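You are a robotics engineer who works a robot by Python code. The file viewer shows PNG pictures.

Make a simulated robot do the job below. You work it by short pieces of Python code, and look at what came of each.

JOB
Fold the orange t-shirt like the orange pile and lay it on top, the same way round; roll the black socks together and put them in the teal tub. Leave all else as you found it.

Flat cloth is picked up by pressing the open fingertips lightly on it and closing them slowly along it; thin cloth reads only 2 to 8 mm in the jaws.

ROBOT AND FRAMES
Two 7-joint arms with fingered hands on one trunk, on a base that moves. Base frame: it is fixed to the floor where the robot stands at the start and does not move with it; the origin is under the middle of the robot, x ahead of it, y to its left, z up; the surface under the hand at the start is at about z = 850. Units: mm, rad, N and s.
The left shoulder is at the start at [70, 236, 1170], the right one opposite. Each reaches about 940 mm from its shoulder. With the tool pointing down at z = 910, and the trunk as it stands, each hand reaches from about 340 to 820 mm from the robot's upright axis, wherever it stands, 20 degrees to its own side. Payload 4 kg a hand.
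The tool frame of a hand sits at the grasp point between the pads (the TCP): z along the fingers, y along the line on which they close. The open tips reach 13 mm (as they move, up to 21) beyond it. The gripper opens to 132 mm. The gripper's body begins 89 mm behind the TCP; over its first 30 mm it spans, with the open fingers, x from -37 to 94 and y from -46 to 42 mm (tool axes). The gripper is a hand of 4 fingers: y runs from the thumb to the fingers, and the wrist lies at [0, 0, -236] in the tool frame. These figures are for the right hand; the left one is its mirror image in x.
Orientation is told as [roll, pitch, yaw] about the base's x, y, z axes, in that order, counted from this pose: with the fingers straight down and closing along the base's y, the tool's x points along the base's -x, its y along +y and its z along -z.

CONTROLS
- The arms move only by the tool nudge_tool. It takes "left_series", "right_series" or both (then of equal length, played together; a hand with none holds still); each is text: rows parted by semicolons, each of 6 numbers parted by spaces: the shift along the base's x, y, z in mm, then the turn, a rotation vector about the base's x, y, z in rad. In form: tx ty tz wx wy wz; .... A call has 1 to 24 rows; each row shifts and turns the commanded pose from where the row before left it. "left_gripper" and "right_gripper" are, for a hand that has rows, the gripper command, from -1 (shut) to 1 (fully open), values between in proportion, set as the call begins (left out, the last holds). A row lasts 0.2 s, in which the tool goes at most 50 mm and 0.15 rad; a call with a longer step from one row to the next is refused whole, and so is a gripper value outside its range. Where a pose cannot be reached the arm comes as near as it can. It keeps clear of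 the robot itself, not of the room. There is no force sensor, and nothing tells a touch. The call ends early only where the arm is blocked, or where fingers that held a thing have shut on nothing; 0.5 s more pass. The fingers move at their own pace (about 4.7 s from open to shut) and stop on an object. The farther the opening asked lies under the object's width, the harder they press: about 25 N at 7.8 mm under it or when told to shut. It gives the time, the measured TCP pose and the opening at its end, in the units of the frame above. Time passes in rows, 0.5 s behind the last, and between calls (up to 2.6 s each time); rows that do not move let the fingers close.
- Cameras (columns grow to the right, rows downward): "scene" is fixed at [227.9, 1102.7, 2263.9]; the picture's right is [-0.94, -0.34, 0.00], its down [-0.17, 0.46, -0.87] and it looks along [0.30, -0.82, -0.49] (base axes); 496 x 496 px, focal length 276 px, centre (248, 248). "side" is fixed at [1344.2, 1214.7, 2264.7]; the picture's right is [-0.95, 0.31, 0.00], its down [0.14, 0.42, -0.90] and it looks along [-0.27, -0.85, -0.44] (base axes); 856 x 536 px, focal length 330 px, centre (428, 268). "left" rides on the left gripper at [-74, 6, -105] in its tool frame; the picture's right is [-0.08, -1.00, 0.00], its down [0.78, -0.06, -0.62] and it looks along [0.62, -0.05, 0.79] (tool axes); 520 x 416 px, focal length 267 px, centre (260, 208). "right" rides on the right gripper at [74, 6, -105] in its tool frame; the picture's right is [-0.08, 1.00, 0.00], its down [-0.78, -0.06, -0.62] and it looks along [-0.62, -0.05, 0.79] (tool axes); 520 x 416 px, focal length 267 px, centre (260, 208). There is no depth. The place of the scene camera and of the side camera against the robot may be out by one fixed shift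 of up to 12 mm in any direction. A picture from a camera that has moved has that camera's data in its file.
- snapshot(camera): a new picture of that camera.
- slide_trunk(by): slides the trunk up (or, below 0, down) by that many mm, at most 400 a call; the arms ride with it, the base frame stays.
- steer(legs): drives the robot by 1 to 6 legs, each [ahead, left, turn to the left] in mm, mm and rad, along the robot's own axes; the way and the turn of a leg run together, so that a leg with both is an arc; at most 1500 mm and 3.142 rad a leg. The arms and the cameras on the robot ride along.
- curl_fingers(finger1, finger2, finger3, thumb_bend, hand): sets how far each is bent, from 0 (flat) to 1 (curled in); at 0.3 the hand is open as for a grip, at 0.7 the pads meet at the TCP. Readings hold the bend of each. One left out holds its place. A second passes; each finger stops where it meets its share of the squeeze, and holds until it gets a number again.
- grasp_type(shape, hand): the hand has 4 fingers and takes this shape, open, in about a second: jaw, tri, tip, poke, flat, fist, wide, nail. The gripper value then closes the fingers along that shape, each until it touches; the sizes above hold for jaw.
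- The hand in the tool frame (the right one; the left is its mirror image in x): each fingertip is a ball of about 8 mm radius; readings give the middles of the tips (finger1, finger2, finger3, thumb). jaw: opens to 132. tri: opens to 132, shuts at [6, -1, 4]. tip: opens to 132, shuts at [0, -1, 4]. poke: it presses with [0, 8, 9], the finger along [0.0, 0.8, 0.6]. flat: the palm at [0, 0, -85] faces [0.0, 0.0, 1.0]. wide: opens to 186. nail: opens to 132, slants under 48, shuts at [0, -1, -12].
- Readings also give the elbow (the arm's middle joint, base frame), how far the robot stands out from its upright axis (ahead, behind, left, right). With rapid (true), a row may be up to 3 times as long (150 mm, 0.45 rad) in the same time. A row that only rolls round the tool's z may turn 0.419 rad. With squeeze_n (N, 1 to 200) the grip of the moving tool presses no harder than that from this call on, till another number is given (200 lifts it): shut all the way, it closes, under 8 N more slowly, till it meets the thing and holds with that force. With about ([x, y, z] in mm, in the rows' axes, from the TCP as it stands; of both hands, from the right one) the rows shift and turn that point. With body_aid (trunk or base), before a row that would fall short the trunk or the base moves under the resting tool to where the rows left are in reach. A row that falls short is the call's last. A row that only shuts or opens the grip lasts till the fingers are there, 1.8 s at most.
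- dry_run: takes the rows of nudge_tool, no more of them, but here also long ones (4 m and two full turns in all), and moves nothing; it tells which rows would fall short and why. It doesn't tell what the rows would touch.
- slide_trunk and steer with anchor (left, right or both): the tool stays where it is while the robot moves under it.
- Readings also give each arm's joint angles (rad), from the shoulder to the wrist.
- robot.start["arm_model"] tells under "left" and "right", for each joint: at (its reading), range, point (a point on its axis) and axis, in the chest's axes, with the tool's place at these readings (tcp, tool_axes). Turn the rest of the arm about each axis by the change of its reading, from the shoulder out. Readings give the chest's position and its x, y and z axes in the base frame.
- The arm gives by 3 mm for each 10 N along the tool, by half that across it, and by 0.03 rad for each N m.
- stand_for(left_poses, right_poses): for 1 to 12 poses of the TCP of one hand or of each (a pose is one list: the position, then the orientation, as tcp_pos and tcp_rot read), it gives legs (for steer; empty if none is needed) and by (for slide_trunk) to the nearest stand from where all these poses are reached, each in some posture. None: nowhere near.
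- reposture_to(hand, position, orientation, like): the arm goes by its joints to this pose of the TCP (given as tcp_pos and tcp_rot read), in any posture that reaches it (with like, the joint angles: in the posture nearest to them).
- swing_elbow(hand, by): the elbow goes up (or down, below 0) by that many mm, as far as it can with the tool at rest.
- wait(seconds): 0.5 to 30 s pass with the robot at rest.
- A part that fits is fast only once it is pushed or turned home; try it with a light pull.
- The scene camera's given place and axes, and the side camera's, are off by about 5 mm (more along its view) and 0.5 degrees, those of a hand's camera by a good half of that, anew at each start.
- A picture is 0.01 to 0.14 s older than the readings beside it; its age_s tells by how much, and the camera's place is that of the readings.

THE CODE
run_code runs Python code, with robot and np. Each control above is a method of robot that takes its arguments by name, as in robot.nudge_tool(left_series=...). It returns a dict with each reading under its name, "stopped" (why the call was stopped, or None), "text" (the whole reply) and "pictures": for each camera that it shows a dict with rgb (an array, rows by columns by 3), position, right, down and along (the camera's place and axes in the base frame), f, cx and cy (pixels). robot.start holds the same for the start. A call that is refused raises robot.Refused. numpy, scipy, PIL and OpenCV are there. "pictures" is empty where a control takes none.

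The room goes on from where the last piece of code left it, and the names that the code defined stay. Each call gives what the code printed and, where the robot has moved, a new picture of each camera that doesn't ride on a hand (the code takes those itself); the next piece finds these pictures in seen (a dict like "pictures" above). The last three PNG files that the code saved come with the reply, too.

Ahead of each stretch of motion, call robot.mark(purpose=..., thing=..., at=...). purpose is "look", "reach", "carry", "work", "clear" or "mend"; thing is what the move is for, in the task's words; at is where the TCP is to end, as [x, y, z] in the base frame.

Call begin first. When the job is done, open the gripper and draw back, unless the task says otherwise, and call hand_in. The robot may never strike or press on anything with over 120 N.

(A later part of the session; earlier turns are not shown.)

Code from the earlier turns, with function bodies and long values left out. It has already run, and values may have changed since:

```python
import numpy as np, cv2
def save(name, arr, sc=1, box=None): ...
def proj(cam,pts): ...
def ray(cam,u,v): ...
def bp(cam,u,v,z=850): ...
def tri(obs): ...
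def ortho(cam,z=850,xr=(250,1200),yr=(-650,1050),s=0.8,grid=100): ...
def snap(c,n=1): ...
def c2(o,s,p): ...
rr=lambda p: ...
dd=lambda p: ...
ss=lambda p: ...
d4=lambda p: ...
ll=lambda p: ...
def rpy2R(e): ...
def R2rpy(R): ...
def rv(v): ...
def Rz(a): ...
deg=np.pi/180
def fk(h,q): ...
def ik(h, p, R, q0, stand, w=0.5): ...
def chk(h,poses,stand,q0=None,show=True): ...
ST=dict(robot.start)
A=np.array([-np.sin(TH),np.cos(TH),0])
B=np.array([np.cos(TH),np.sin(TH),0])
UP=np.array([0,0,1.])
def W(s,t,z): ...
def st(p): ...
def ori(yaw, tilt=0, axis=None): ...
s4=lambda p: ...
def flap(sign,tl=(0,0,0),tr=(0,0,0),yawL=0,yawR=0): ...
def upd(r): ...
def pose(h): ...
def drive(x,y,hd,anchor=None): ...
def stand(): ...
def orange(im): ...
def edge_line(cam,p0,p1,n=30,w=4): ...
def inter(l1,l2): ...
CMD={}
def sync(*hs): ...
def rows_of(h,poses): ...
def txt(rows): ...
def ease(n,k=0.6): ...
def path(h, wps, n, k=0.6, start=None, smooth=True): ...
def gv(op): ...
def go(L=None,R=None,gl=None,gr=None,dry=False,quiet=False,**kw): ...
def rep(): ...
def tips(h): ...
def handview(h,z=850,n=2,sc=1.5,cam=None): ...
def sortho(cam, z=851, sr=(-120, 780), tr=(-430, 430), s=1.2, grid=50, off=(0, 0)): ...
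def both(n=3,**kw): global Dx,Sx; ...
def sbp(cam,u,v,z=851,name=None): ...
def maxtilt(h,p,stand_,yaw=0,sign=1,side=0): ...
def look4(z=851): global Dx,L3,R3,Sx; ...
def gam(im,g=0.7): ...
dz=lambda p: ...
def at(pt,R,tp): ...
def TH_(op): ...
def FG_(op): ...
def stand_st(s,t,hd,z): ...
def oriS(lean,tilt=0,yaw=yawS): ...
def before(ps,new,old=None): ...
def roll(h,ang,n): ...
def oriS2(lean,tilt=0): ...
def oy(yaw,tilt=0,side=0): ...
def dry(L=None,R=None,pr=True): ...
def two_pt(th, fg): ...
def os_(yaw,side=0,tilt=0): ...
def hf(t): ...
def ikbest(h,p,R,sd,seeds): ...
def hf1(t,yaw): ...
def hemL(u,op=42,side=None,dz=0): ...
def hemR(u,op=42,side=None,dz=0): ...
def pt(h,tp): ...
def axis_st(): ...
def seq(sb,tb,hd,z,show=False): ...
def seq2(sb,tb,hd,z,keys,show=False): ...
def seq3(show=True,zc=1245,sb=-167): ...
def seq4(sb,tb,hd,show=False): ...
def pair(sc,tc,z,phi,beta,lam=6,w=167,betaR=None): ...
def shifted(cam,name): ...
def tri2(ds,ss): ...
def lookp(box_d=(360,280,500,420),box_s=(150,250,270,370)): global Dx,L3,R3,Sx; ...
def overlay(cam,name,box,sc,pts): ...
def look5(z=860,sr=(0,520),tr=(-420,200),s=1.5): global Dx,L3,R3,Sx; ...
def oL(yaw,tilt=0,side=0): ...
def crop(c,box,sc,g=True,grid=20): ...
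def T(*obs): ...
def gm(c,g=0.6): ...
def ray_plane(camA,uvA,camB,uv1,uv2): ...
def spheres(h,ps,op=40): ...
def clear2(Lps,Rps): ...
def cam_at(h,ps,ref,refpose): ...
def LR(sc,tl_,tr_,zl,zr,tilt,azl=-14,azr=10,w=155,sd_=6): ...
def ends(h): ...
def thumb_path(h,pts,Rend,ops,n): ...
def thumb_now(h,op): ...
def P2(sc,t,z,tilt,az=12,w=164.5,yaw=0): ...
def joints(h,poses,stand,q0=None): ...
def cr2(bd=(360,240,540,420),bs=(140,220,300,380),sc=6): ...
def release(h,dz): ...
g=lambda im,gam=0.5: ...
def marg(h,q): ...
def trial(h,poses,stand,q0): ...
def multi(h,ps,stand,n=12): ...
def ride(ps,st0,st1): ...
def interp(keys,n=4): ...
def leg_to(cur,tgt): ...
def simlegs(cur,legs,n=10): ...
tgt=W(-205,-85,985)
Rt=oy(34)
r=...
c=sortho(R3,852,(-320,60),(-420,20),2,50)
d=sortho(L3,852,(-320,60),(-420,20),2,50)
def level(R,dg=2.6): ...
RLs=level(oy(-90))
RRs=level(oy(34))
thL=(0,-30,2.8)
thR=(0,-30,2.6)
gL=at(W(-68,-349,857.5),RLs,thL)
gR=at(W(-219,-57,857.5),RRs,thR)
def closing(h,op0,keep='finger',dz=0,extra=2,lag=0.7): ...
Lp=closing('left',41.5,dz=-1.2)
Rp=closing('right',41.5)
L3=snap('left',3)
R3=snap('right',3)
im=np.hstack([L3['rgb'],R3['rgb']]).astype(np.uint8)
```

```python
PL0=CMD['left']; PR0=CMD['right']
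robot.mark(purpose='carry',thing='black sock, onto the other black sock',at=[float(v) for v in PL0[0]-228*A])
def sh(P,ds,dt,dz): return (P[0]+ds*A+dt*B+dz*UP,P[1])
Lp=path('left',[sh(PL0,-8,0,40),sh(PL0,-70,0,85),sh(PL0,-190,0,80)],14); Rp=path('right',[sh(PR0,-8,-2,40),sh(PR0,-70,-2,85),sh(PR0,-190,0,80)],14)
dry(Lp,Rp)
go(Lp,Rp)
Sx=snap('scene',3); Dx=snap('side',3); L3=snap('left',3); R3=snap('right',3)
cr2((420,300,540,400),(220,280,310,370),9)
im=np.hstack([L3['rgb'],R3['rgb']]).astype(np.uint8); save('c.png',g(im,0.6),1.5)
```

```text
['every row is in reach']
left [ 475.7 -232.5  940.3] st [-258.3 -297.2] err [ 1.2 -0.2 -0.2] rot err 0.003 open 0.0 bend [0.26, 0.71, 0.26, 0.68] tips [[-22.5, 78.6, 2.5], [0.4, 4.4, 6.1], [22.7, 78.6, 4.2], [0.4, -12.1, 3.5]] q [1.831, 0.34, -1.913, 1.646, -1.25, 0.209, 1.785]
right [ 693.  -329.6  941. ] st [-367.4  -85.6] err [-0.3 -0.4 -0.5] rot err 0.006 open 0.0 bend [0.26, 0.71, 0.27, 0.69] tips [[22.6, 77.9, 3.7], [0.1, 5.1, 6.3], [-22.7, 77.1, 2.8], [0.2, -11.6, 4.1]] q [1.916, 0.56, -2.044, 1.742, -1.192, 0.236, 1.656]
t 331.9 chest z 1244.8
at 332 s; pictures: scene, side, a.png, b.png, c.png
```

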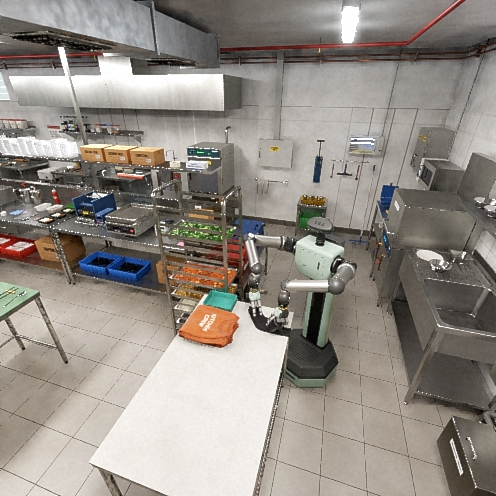

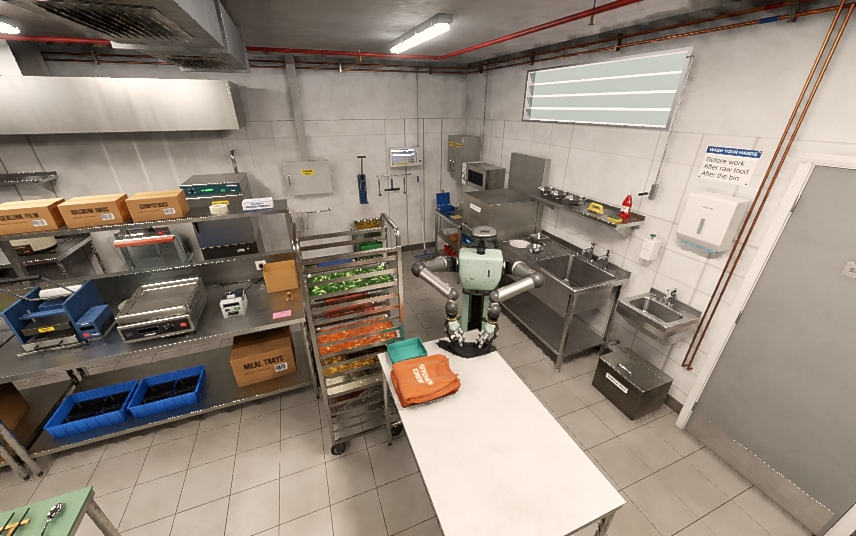

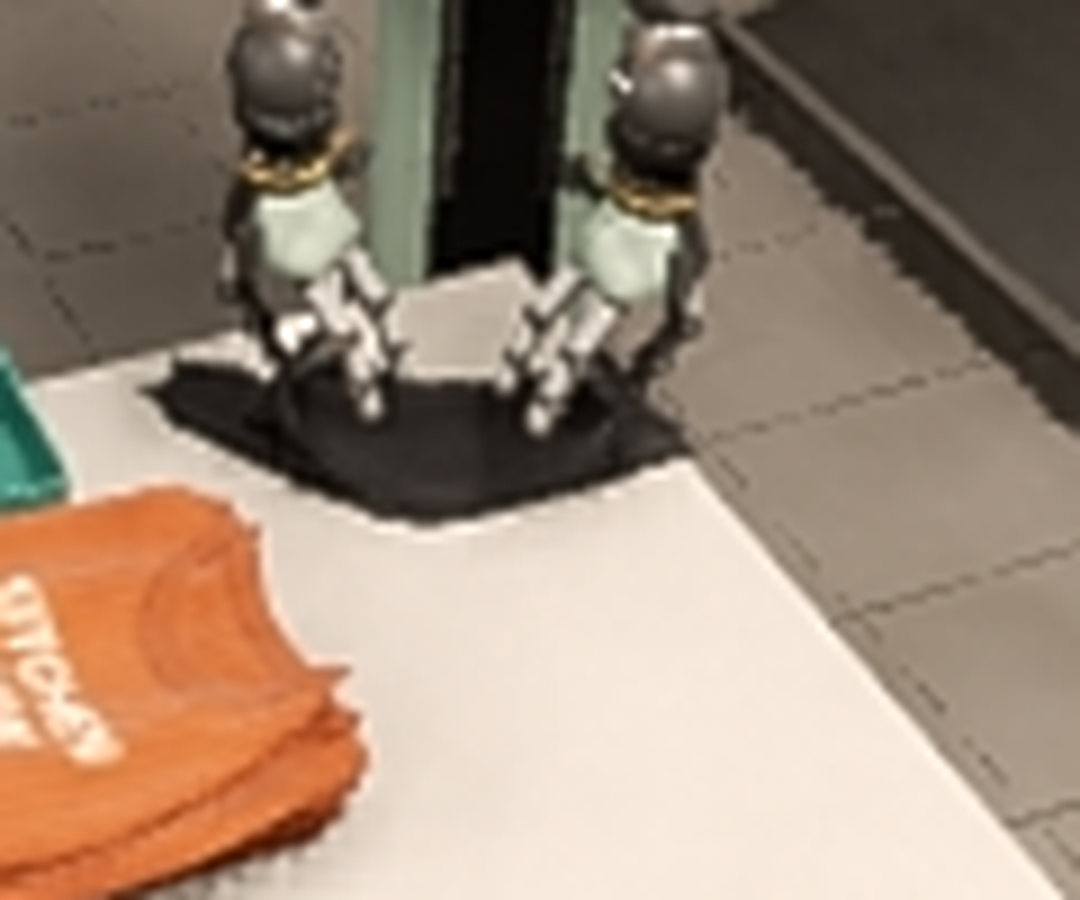

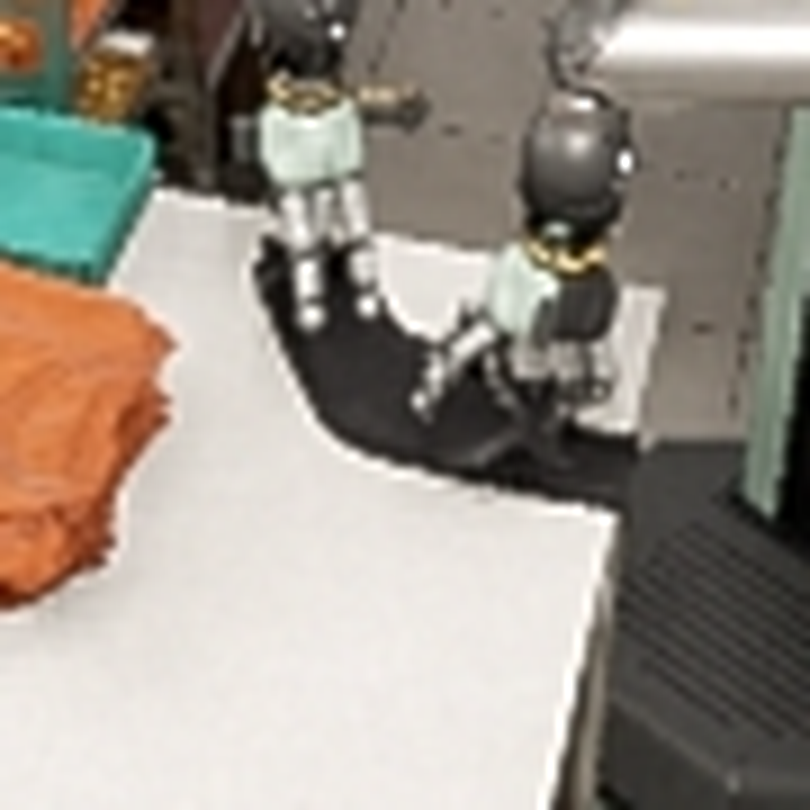

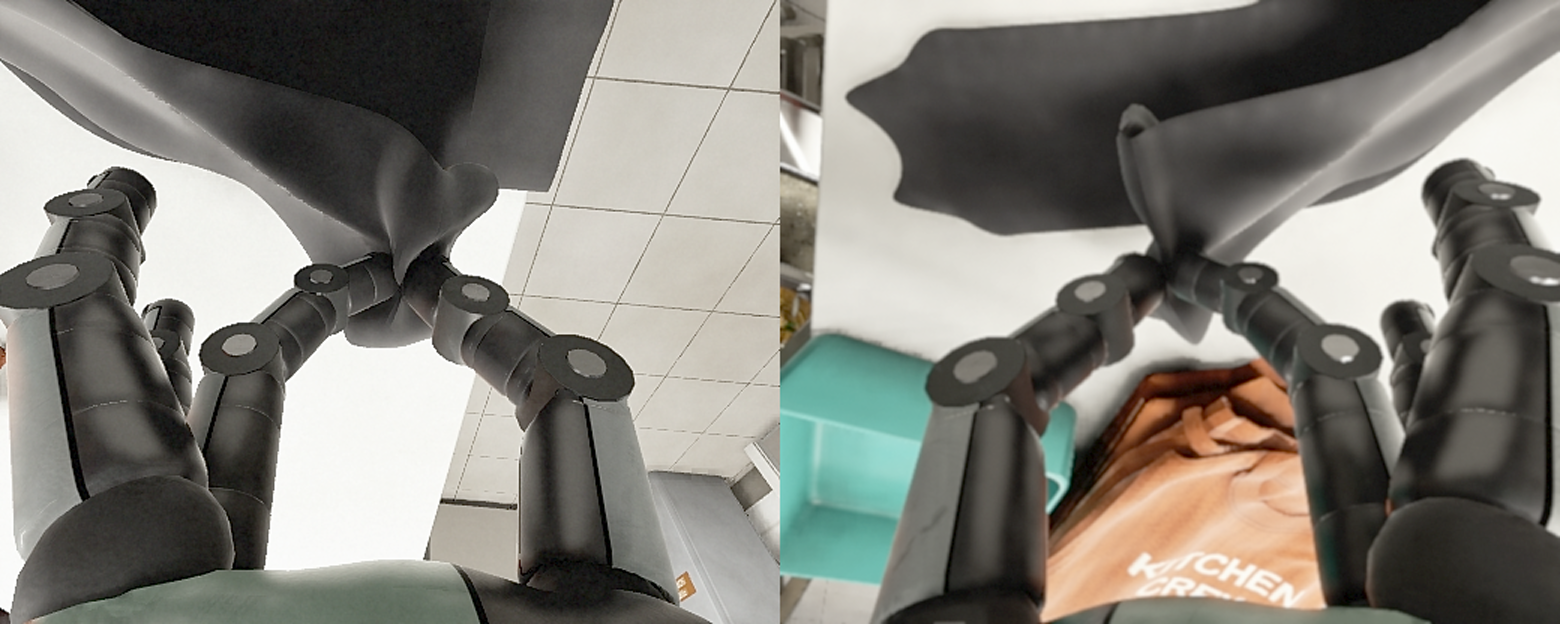

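```python
L3=snap('left',10); R3=snap('right',10); Sx=snap('scene',12); Dx=snap('side',12)
def dark(im,lo=5,hi=110): return (255*np.clip((im.astype(float)-lo)/(hi-lo),0,1)**0.8).astype('u1')
save('a.png',np.hstack([dark(L3['rgb'][0:260]),dark(R3['rgb'][0:260])]),1.8)
a=cv2.resize(dark(Dx['rgb'][320:365,435:505],15,90),None,fx=12,fy=12,interpolation=cv2.INTER_CUBIC)
b=cv2.resize(dark(Sx['rgb'][297:342,238:298],15,90),None,fx=12,fy=12,interpolation=cv2.INTER_CUBIC)
save('b.png',np.hstack([a,b]))
```

```text
at 332 s; pictures: a.png, b.png
```

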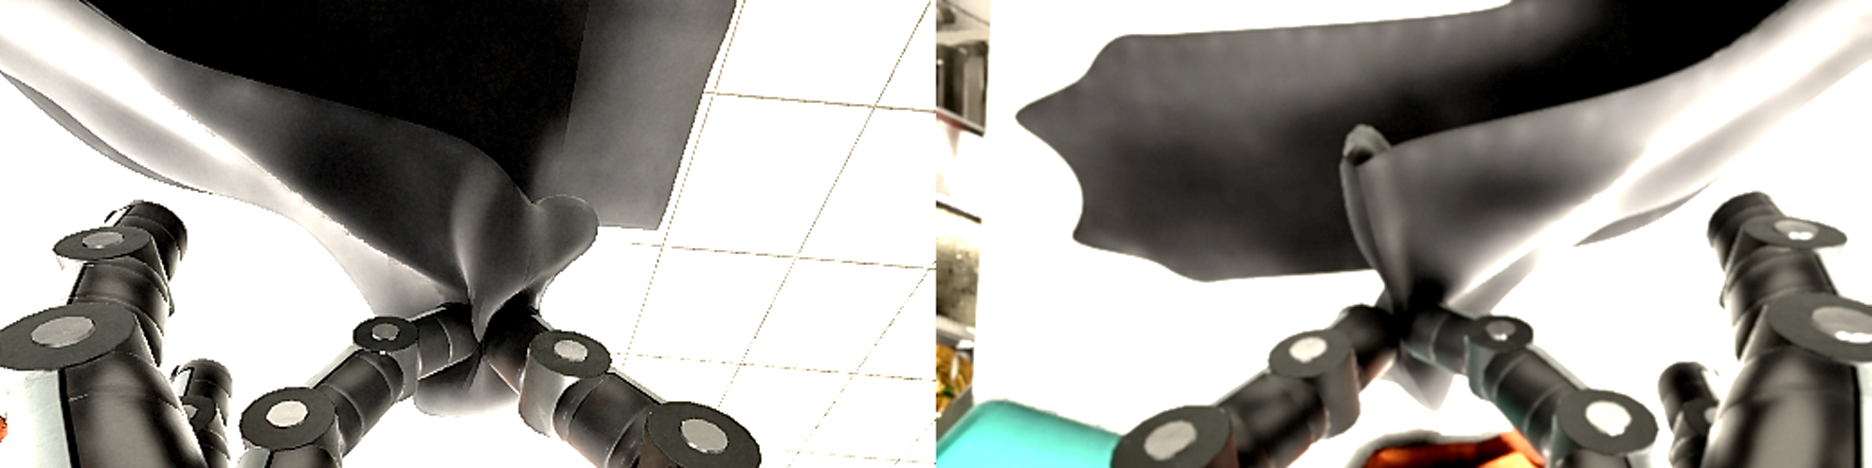

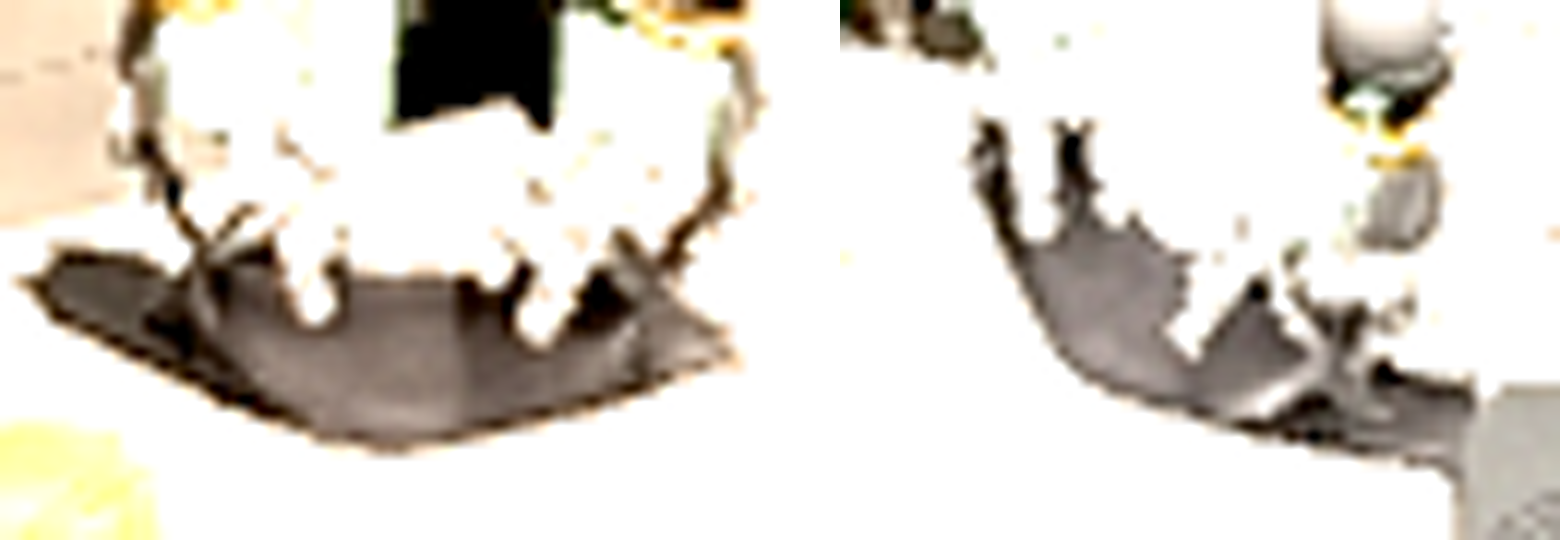

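```python
cc=np.array([-0.46,0.89]); nn=np.array([0.89,0.46])
def tg(P,n,c,h): d=np.array([-228.5,0])+n*nn+c*cc; return sh(P,d[0],d[1],h)
Lp=path('left',[tg(PL0,33,14,76),tg(PL0,17,19,50),tg(PL0,6,-1,28),tg(PL0,0,0,3.5)],14,k=0.5)
Rp=path('right',[tg(PR0,33,14,76),tg(PR0,15,19,44),tg(PR0,5,-1,22),tg(PR0,0,0,4.0)],14,k=0.5)
go(Lp,Rp)
Sx=snap('scene',6); Dx=snap('side',6); L3=snap('left',4); R3=snap('right',4)
save('a.png',np.hstack([g(L3['rgb'],0.55),g(R3['rgb'],0.55)]),1.7)
cr2b=lambda: save('b.png',np.hstack([cv2.resize(g(Dx['rgb'][315:370,430:510],0.6),None,fx=10,fy=10,interpolation=cv2.INTER_CUBIC),cv2.resize(g(Sx['rgb'][292:347,233:303],0.6),None,fx=10,fy=10,interpolation=cv2.INTER_CUBIC)]))
cr2b()
```

```text
left [ 477.7 -270.9  866.3] st [-296.8 -297.3] err [ 1.1 -0.2  2.3] rot err 0.007 open 0.0 bend [0.26, 0.71, 0.26, 0.68] tips [[-22.5, 78.6, 2.5], [0.4, 4.4, 6.1], [22.7, 78.6, 4.2], [0.4, -12.1, 3.5]] q [1.703, 0.307, -1.958, 1.702, -1.164, 0.059, 1.869]
right [ 694.9 -368.2  867.1] st [-406.   -85.9] err [-0.6 -0.5  1.6] rot err 0.004 open 0.0 bend [0.26, 0.7, 0.27, 0.69] tips [[22.6, 77.9, 3.7], [0.1, 5.1, 6.3], [-22.7, 77.1, 2.8], [0.2, -11.6, 4.1]] q [1.813, 0.621, -2.124, 1.834, -1.077, 0.082, 1.676]
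t 335.3 chest z 1244.8
at 335 s; pictures: scene, side, a.png, b.png
```

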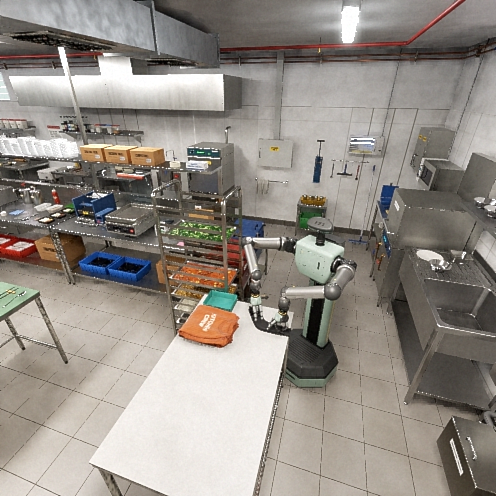

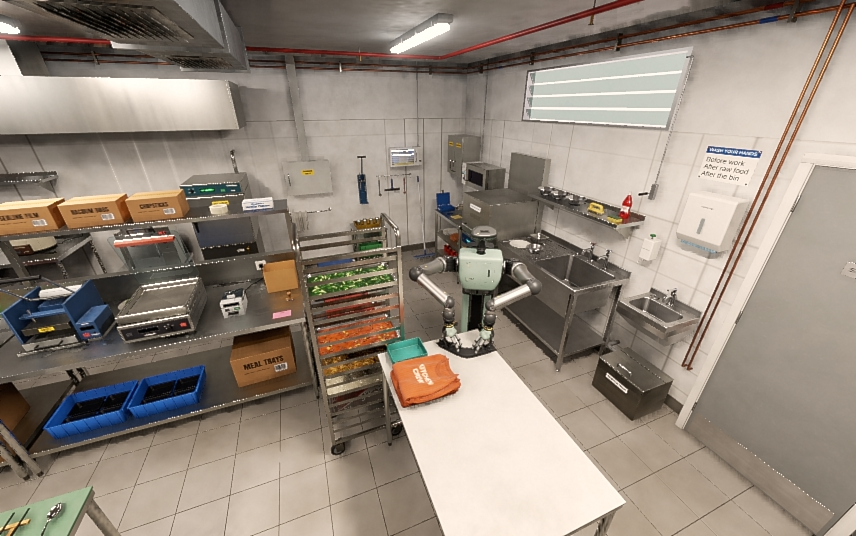

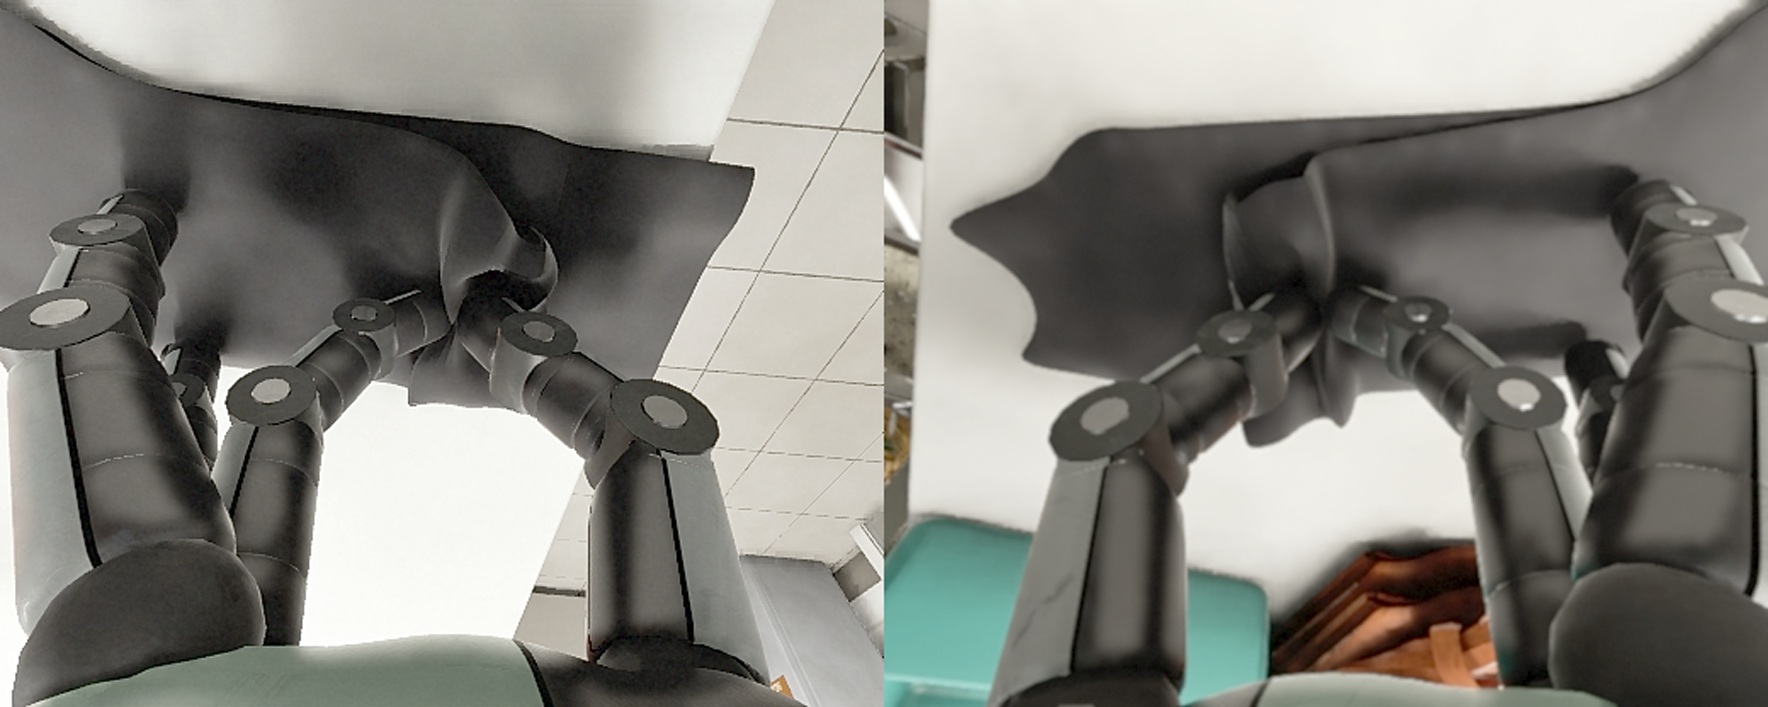

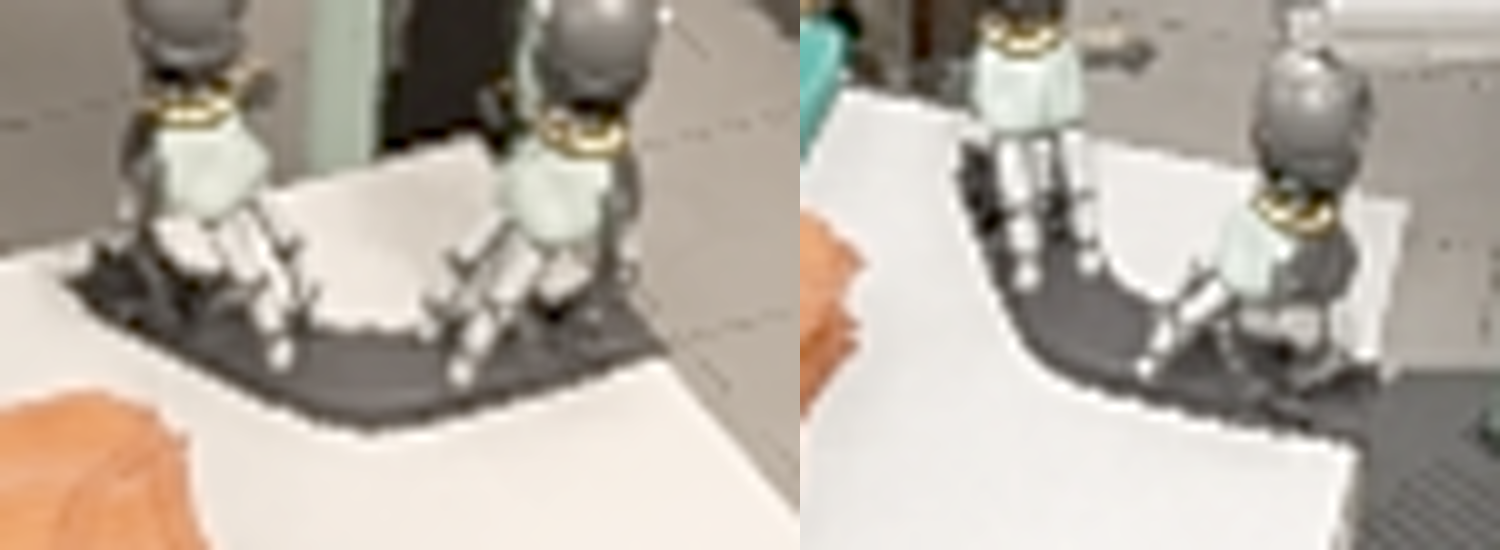

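```python
robot.mark(purpose='clear',thing='black sock, ends smoothed out',at=[float(v) for v in CMD['left'][0]-B*24+UP*30])
def opening(h,op1,keep='finger',dz=0,extra=1,lag=0.3):
    p,R=CMD[h]; y=R[:,1].copy(); y[2]=0; y/=np.linalg.norm(y)
    n=int(np.ceil(op1/5.6))+extra; sg={'finger':-1,'thumb':1,'none':0}[keep]
    return [(p+sg*y*min(op1,5.6*(i+lag))/2+UP*dz*min(1,(i+1)/2),R) for i in range(n)]
Lp=opening('left',48,dz=0.8); Rp=opening('right',48,dz=0.3)
go(Lp,Rp,48,48)
L3=snap('left',4); R3=snap('right',4)
save('a.png',np.hstack([g(L3['rgb'],0.55),g(R3['rgb'],0.55)]),1.7)
```

```text
left [ 453.3 -273.   865.2] st [-297.5 -321.8] err [ 0.7 -1.   0.4] rot err 0.003 open 21.9 bend [0.05, 0.65, 0.04, 0.63] tips [[-22.8, 98.2, -8.2], [0.6, 16.7, 4.8], [22.5, 99.7, -8.6], [0.2, -19.5, 2.9]] q [1.719, 0.372, -1.979, 1.782, -1.152, 0.044, 1.88]
right [ 709.6 -386.8  866.1] st [-425.4  -72.3] err [-0.4 -0.   0.3] rot err 0.005 open 21.1 bend [0.04, 0.65, 0.05, 0.63] tips [[22.8, 98.6, -9.8], [-0.4, 16.2, 5.3], [-23.7, 99.9, -9.5], [0.3, -19.4, 1.4]] q [1.824, 0.688, -2.136, 1.881, -1.082, 0.065, 1.651]
t 338.4 chest z 1243.9
at 338 s; pictures: scene, side, a.png
```

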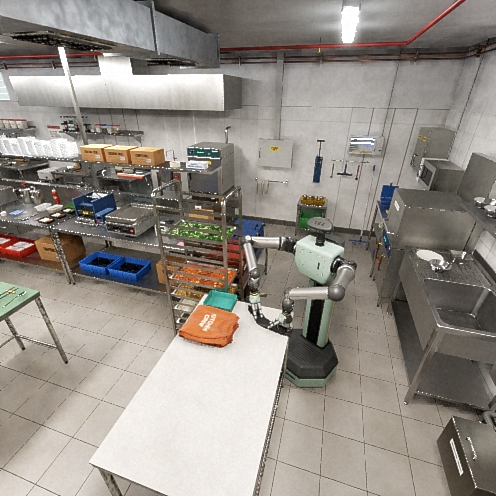

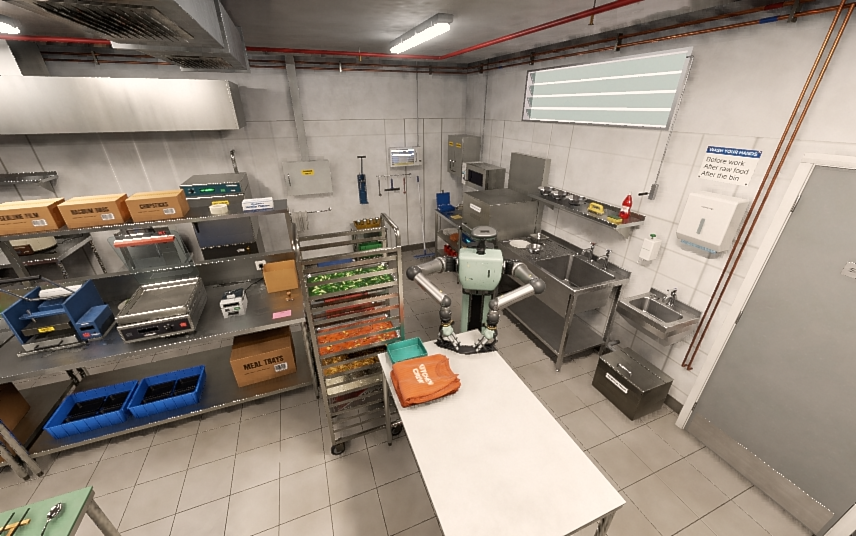

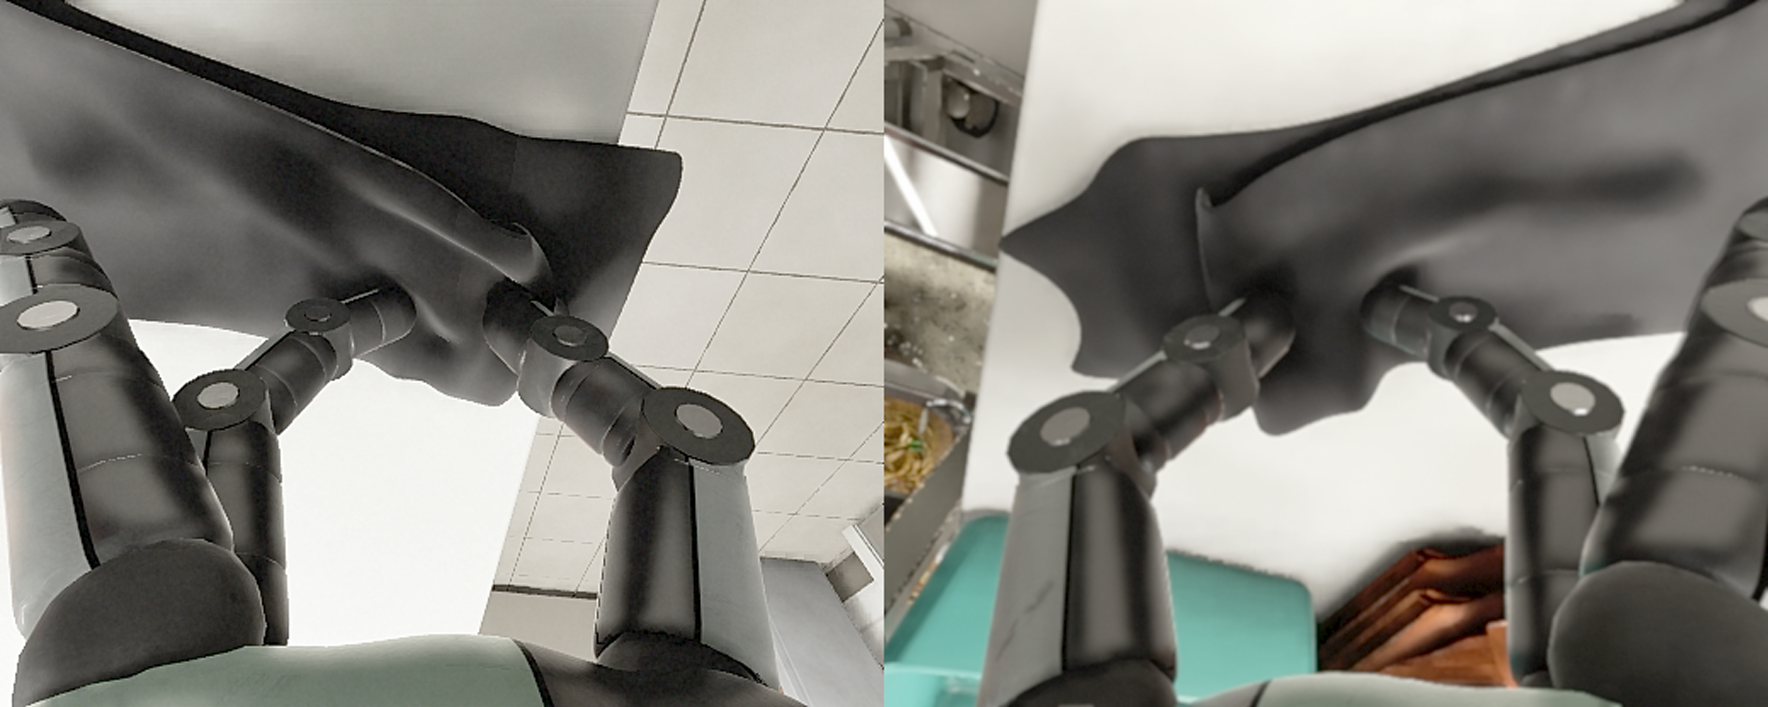

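```python
s_=robot.snapshot(camera='left'); print({k:s_[k] for k in s_ if 'open' in k or 'clock' in k})
L3=snap('left',4); R3=snap('right',4); Sx=snap('scene',6); Dx=snap('side',6)
save('a.png',np.hstack([g(L3['rgb'],0.55),g(R3['rgb'],0.55)]),1.7); cr2b()
```

```text
{}
at 339 s; pictures: a.png, b.png
```

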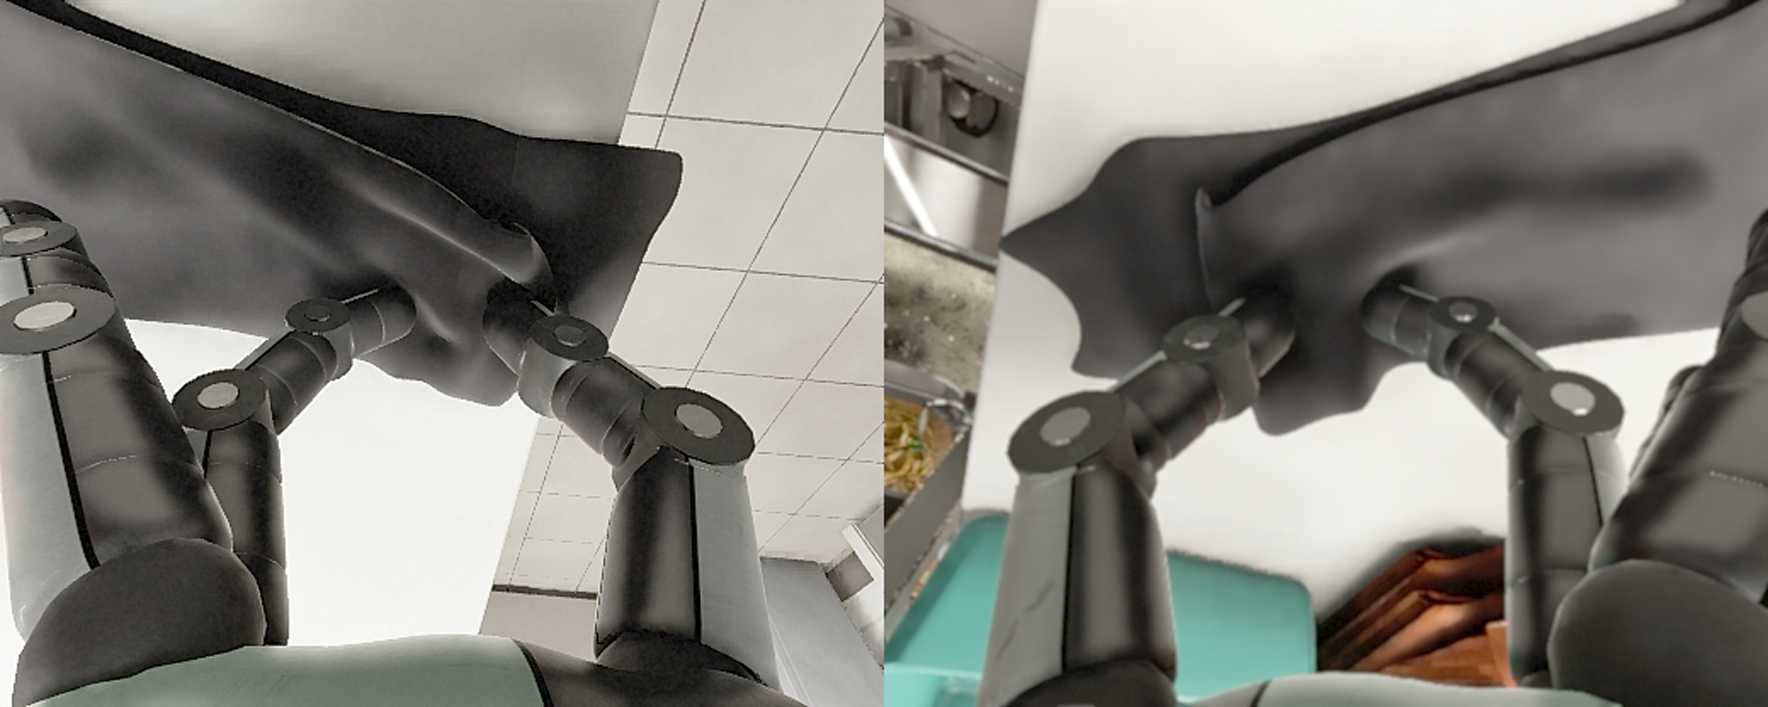

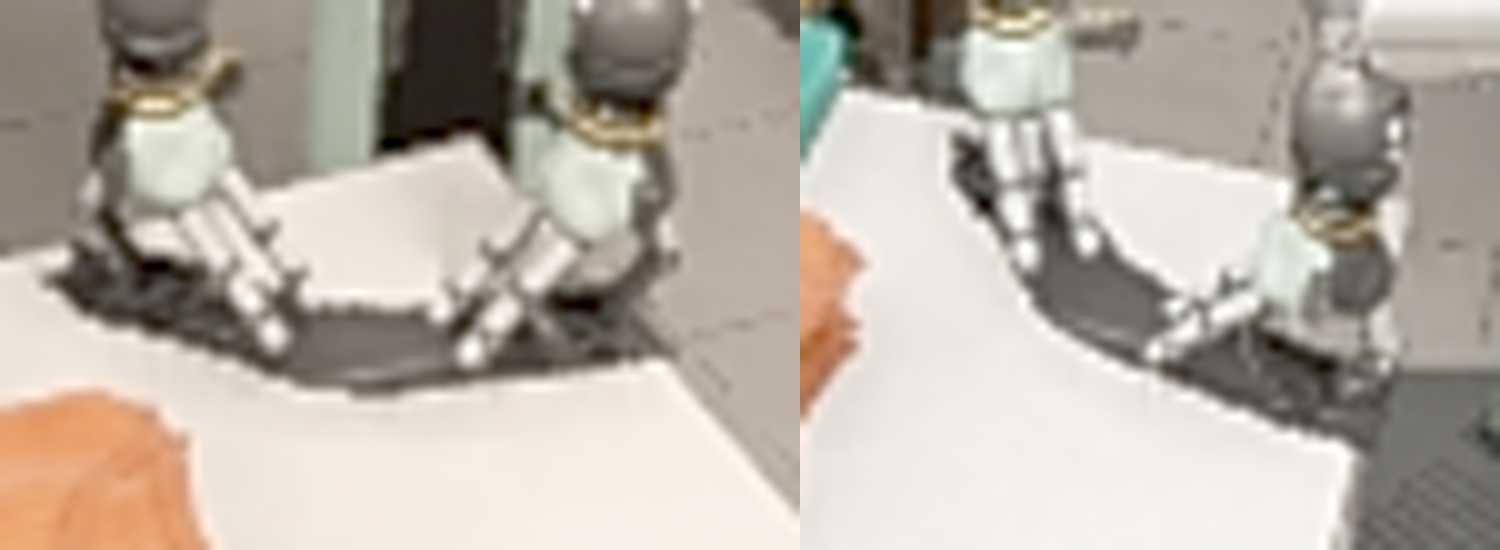

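```python
def ydir(h):
    y=CMD[h][1][:,1].copy(); y[2]=0; return y/np.linalg.norm(y)
def seqp(h,offs):
    p,R=CMD[h]; y=ydir(h); return [(p+y*a+UP*b,R) for a,b in offs]
offs=[(4,0.5),(8,1.5),(11,3),(12,6),(12,12),(11,22),(9,34),(7,44),(6,50)]
go(seqp('left',offs),seqp('right',offs),48,48)
L3=snap('left',4); R3=snap('right',4); Sx=snap('scene',6); Dx=snap('side',6)
save('a.png',np.hstack([g(L3['rgb'],0.55),g(R3['rgb'],0.55)]),1.7); cr2b()
c=sortho(R3,855,(-520,-220),(-420,20),2,50); d=sortho(L3,855,(-520,-220),(-420,20),2,50)
save('c.png',g(np.hstack([d,c]),0.55))
```

```text
left [ 459.7 -272.1  915. ] st [-297.  -315.4] err [ 1.1 -0.4  0.2] rot err 0.004 open 46.9 bend [0.02, 0.56, 0.02, 0.56] tips [[-22.9, 102.4, -12.2], [0.1, 31.5, 5.4], [23.2, 101.8, -11.4], [0.2, -32.7, 3.9]] q [1.794, 0.377, -1.911, 1.805, -1.229, 0.122, 1.902]
right [ 706.9 -382.   915.8] st [-420.5  -74.7] err [0.5 0.  0. ] rot err 0.006 open 47.9 bend [0.01, 0.55, 0.01, 0.56] tips [[23.1, 103.1, -12.9], [-0.5, 32.3, 5.6], [-23.5, 102.2, -11.8], [0.0, -33.5, 4.2]] q [1.923, 0.691, -2.103, 1.913, -1.148, 0.152, 1.681]
t 341.5 chest z 1243.6
at 341 s; pictures: scene, side, a.png, b.png, c.png
```

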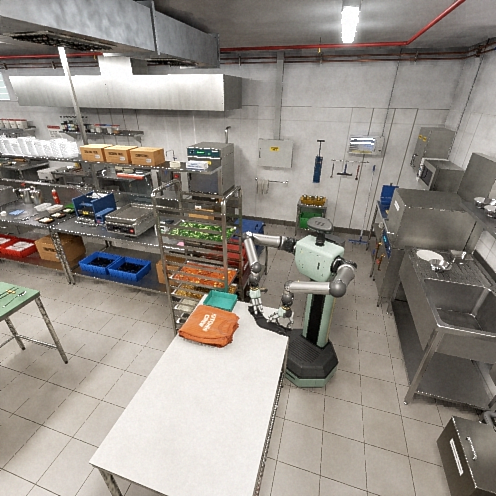

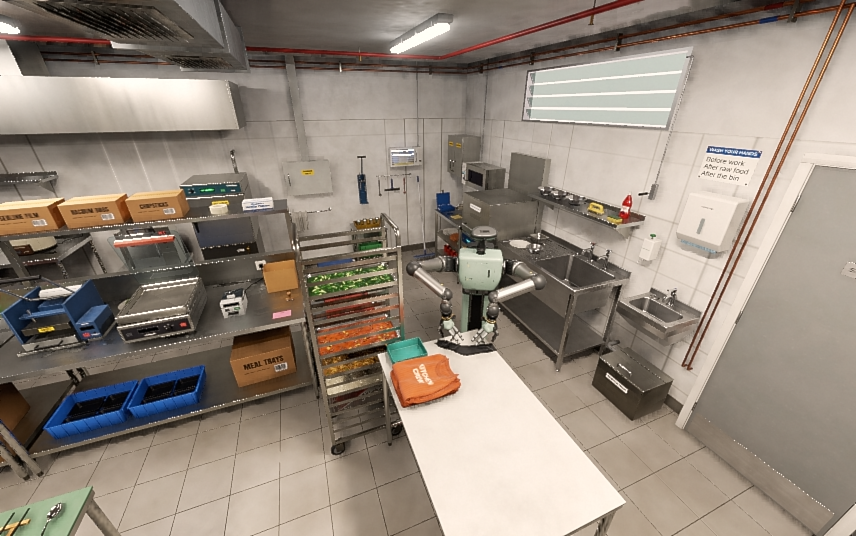

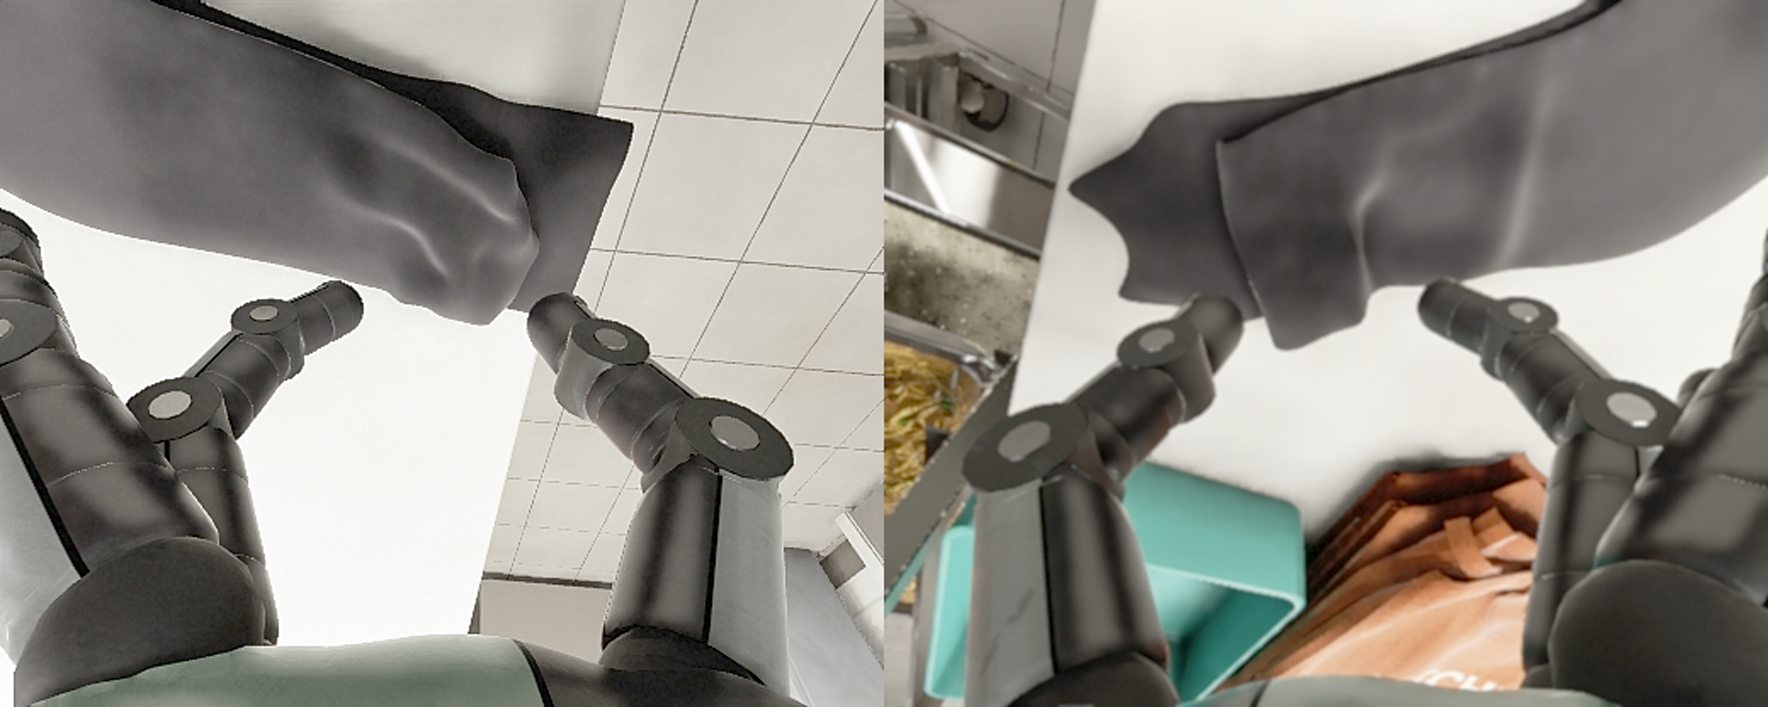

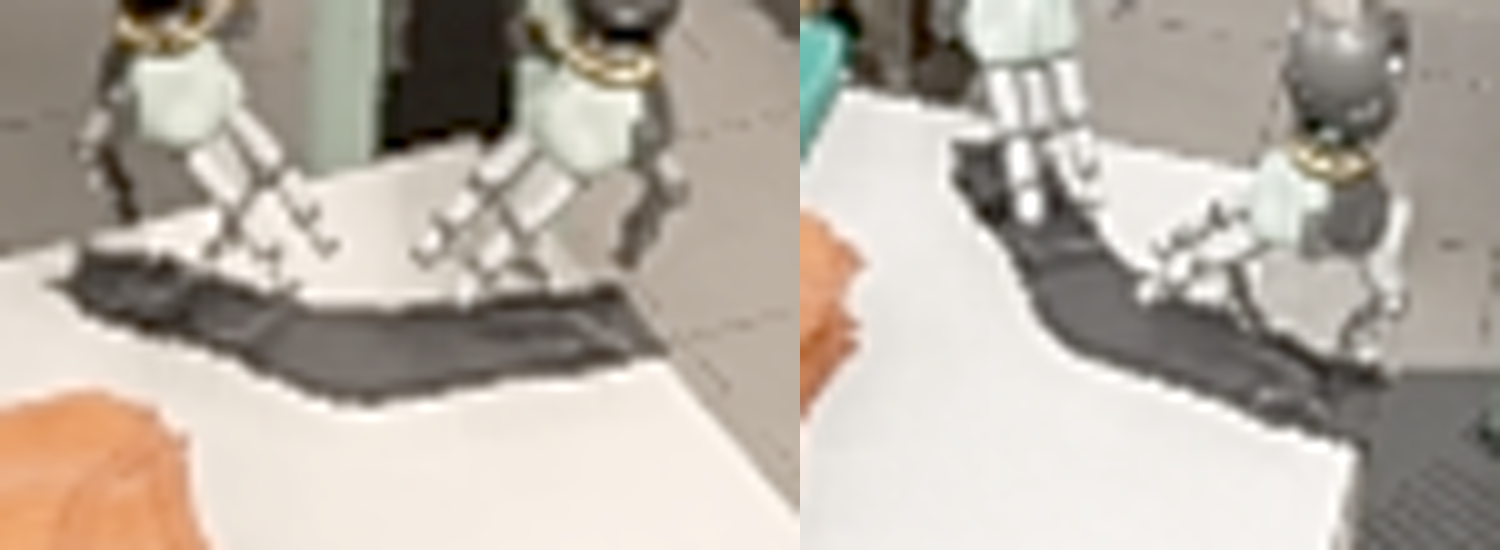

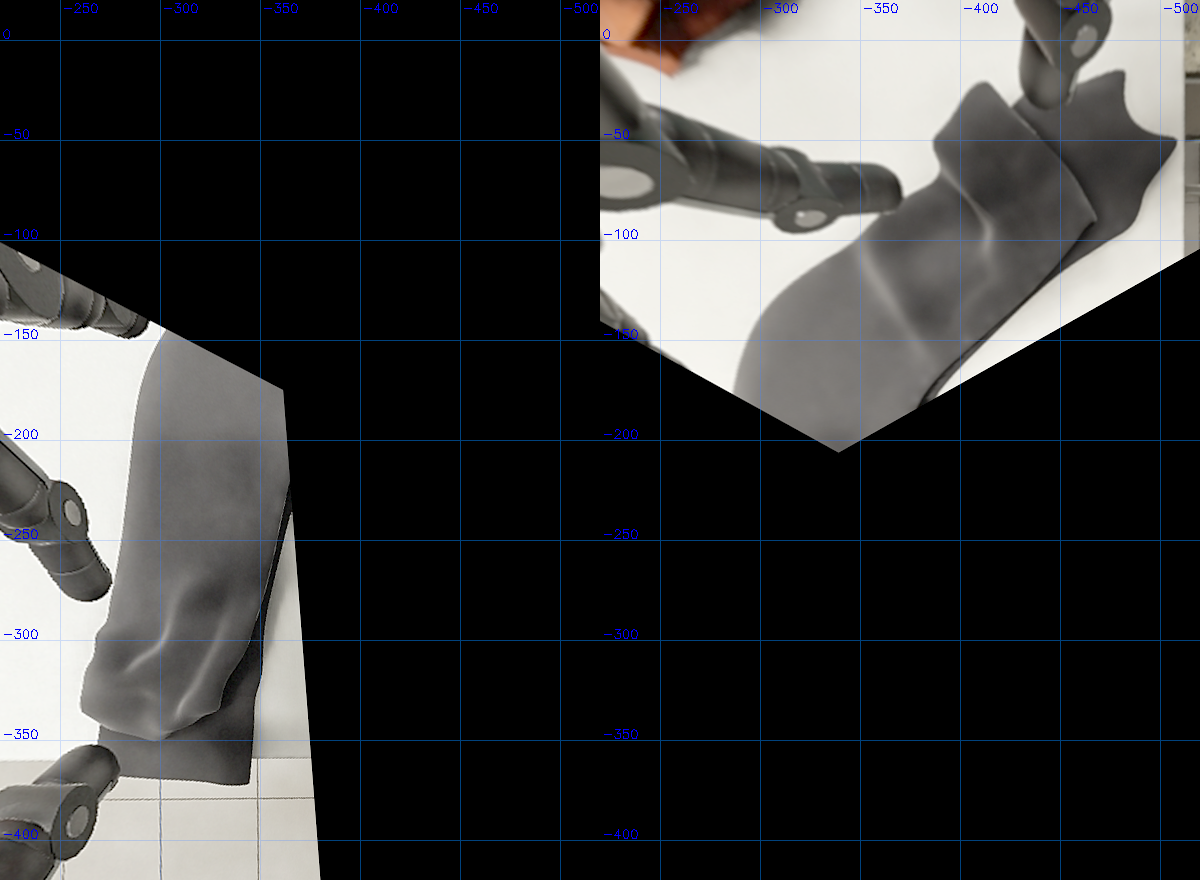

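```python
def toolpt(h,u,v,x):
    sg=-1 if h=='left' else 1
    o=np.array([74*sg,6,-105.]); r=np.array([-0.08,sg*1.0,0]); d=np.array([-0.78*sg,-0.06,-0.62]); a=np.array([-0.62*sg,-0.05,0.79])
    if h=='left': r=np.array([-0.08,-1.0,0])
    else: r=np.array([-0.08,1.0,0])
    ray_=a+r*(u-260)/267+d*(v-208)/267
    return np.round(o+ray_*(x*sg-o[0])/ray_[0],1)
print('op47')
for nm,u,v,x in[('DIP',264,314,9),('PIP',168,403,10),('tIP',617,340,11),('tMP',735,433,12),('ftip',340,308,0),('ttip',553,320,0)]: print(nm,toolpt('left',u/1.7,v/1.7,x))
print('op0')
for nm,u,v,x in[('DIP',321,277,9),('PIP',239,345,10),('tIP',477,292,11),('tMP',585,363,12)]: print(nm,toolpt('left',u/1.5,v/1.5,x))
print('op132 jaw (start, right)')
for nm,u,v,x in[('DIP',935,252,32),('PIP',1008,358,33),('tIP',172,408,11),('tMP',153,520,12),('ftip',872,250,23),('ttip',220,390,0)]: print(nm,toolpt('right',u/2,v/2,x))
print(robot.start['right_shape'],robot.start['right_fingertips'],robot.start['right_bend'])
```

```text
op47
DIP [ -9.   44.7 -10.9]
PIP [-10.   52.5 -43.6]
tIP [-11.  -42.3 -15. ]
tMP [-12.  -56.1 -45. ]
ftip [ 0.  29.9  7.7]
ttip [  0.  -33.6   9. ]
op0
DIP [-9.  20.7 -8. ]
PIP [-10.   34.9 -38.8]
tIP [-11.  -23.5 -13.2]
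tMP [-12.  -43.6 -40.2]
op132 jaw (start, right)
DIP [ 32.   76.7 -12. ]
PIP [ 33.   64.7 -47.2]
tIP [ 11.  -73.4 -14.5]
tMP [ 12.  -58.8 -47.1]
ftip [23.  80.4 11.5]
ttip [  0.  -77.9   8. ]
jaw [[23.0, 74.3, 5.5], [0.5, 73.8, 5.0], [-23.3, 74.2, 5.6], [-0.5, -75.9, 4.6]] [0.3, 0.3, 0.3, 0.3]
at 341 s; pictures: none, as the robot has not moved
```

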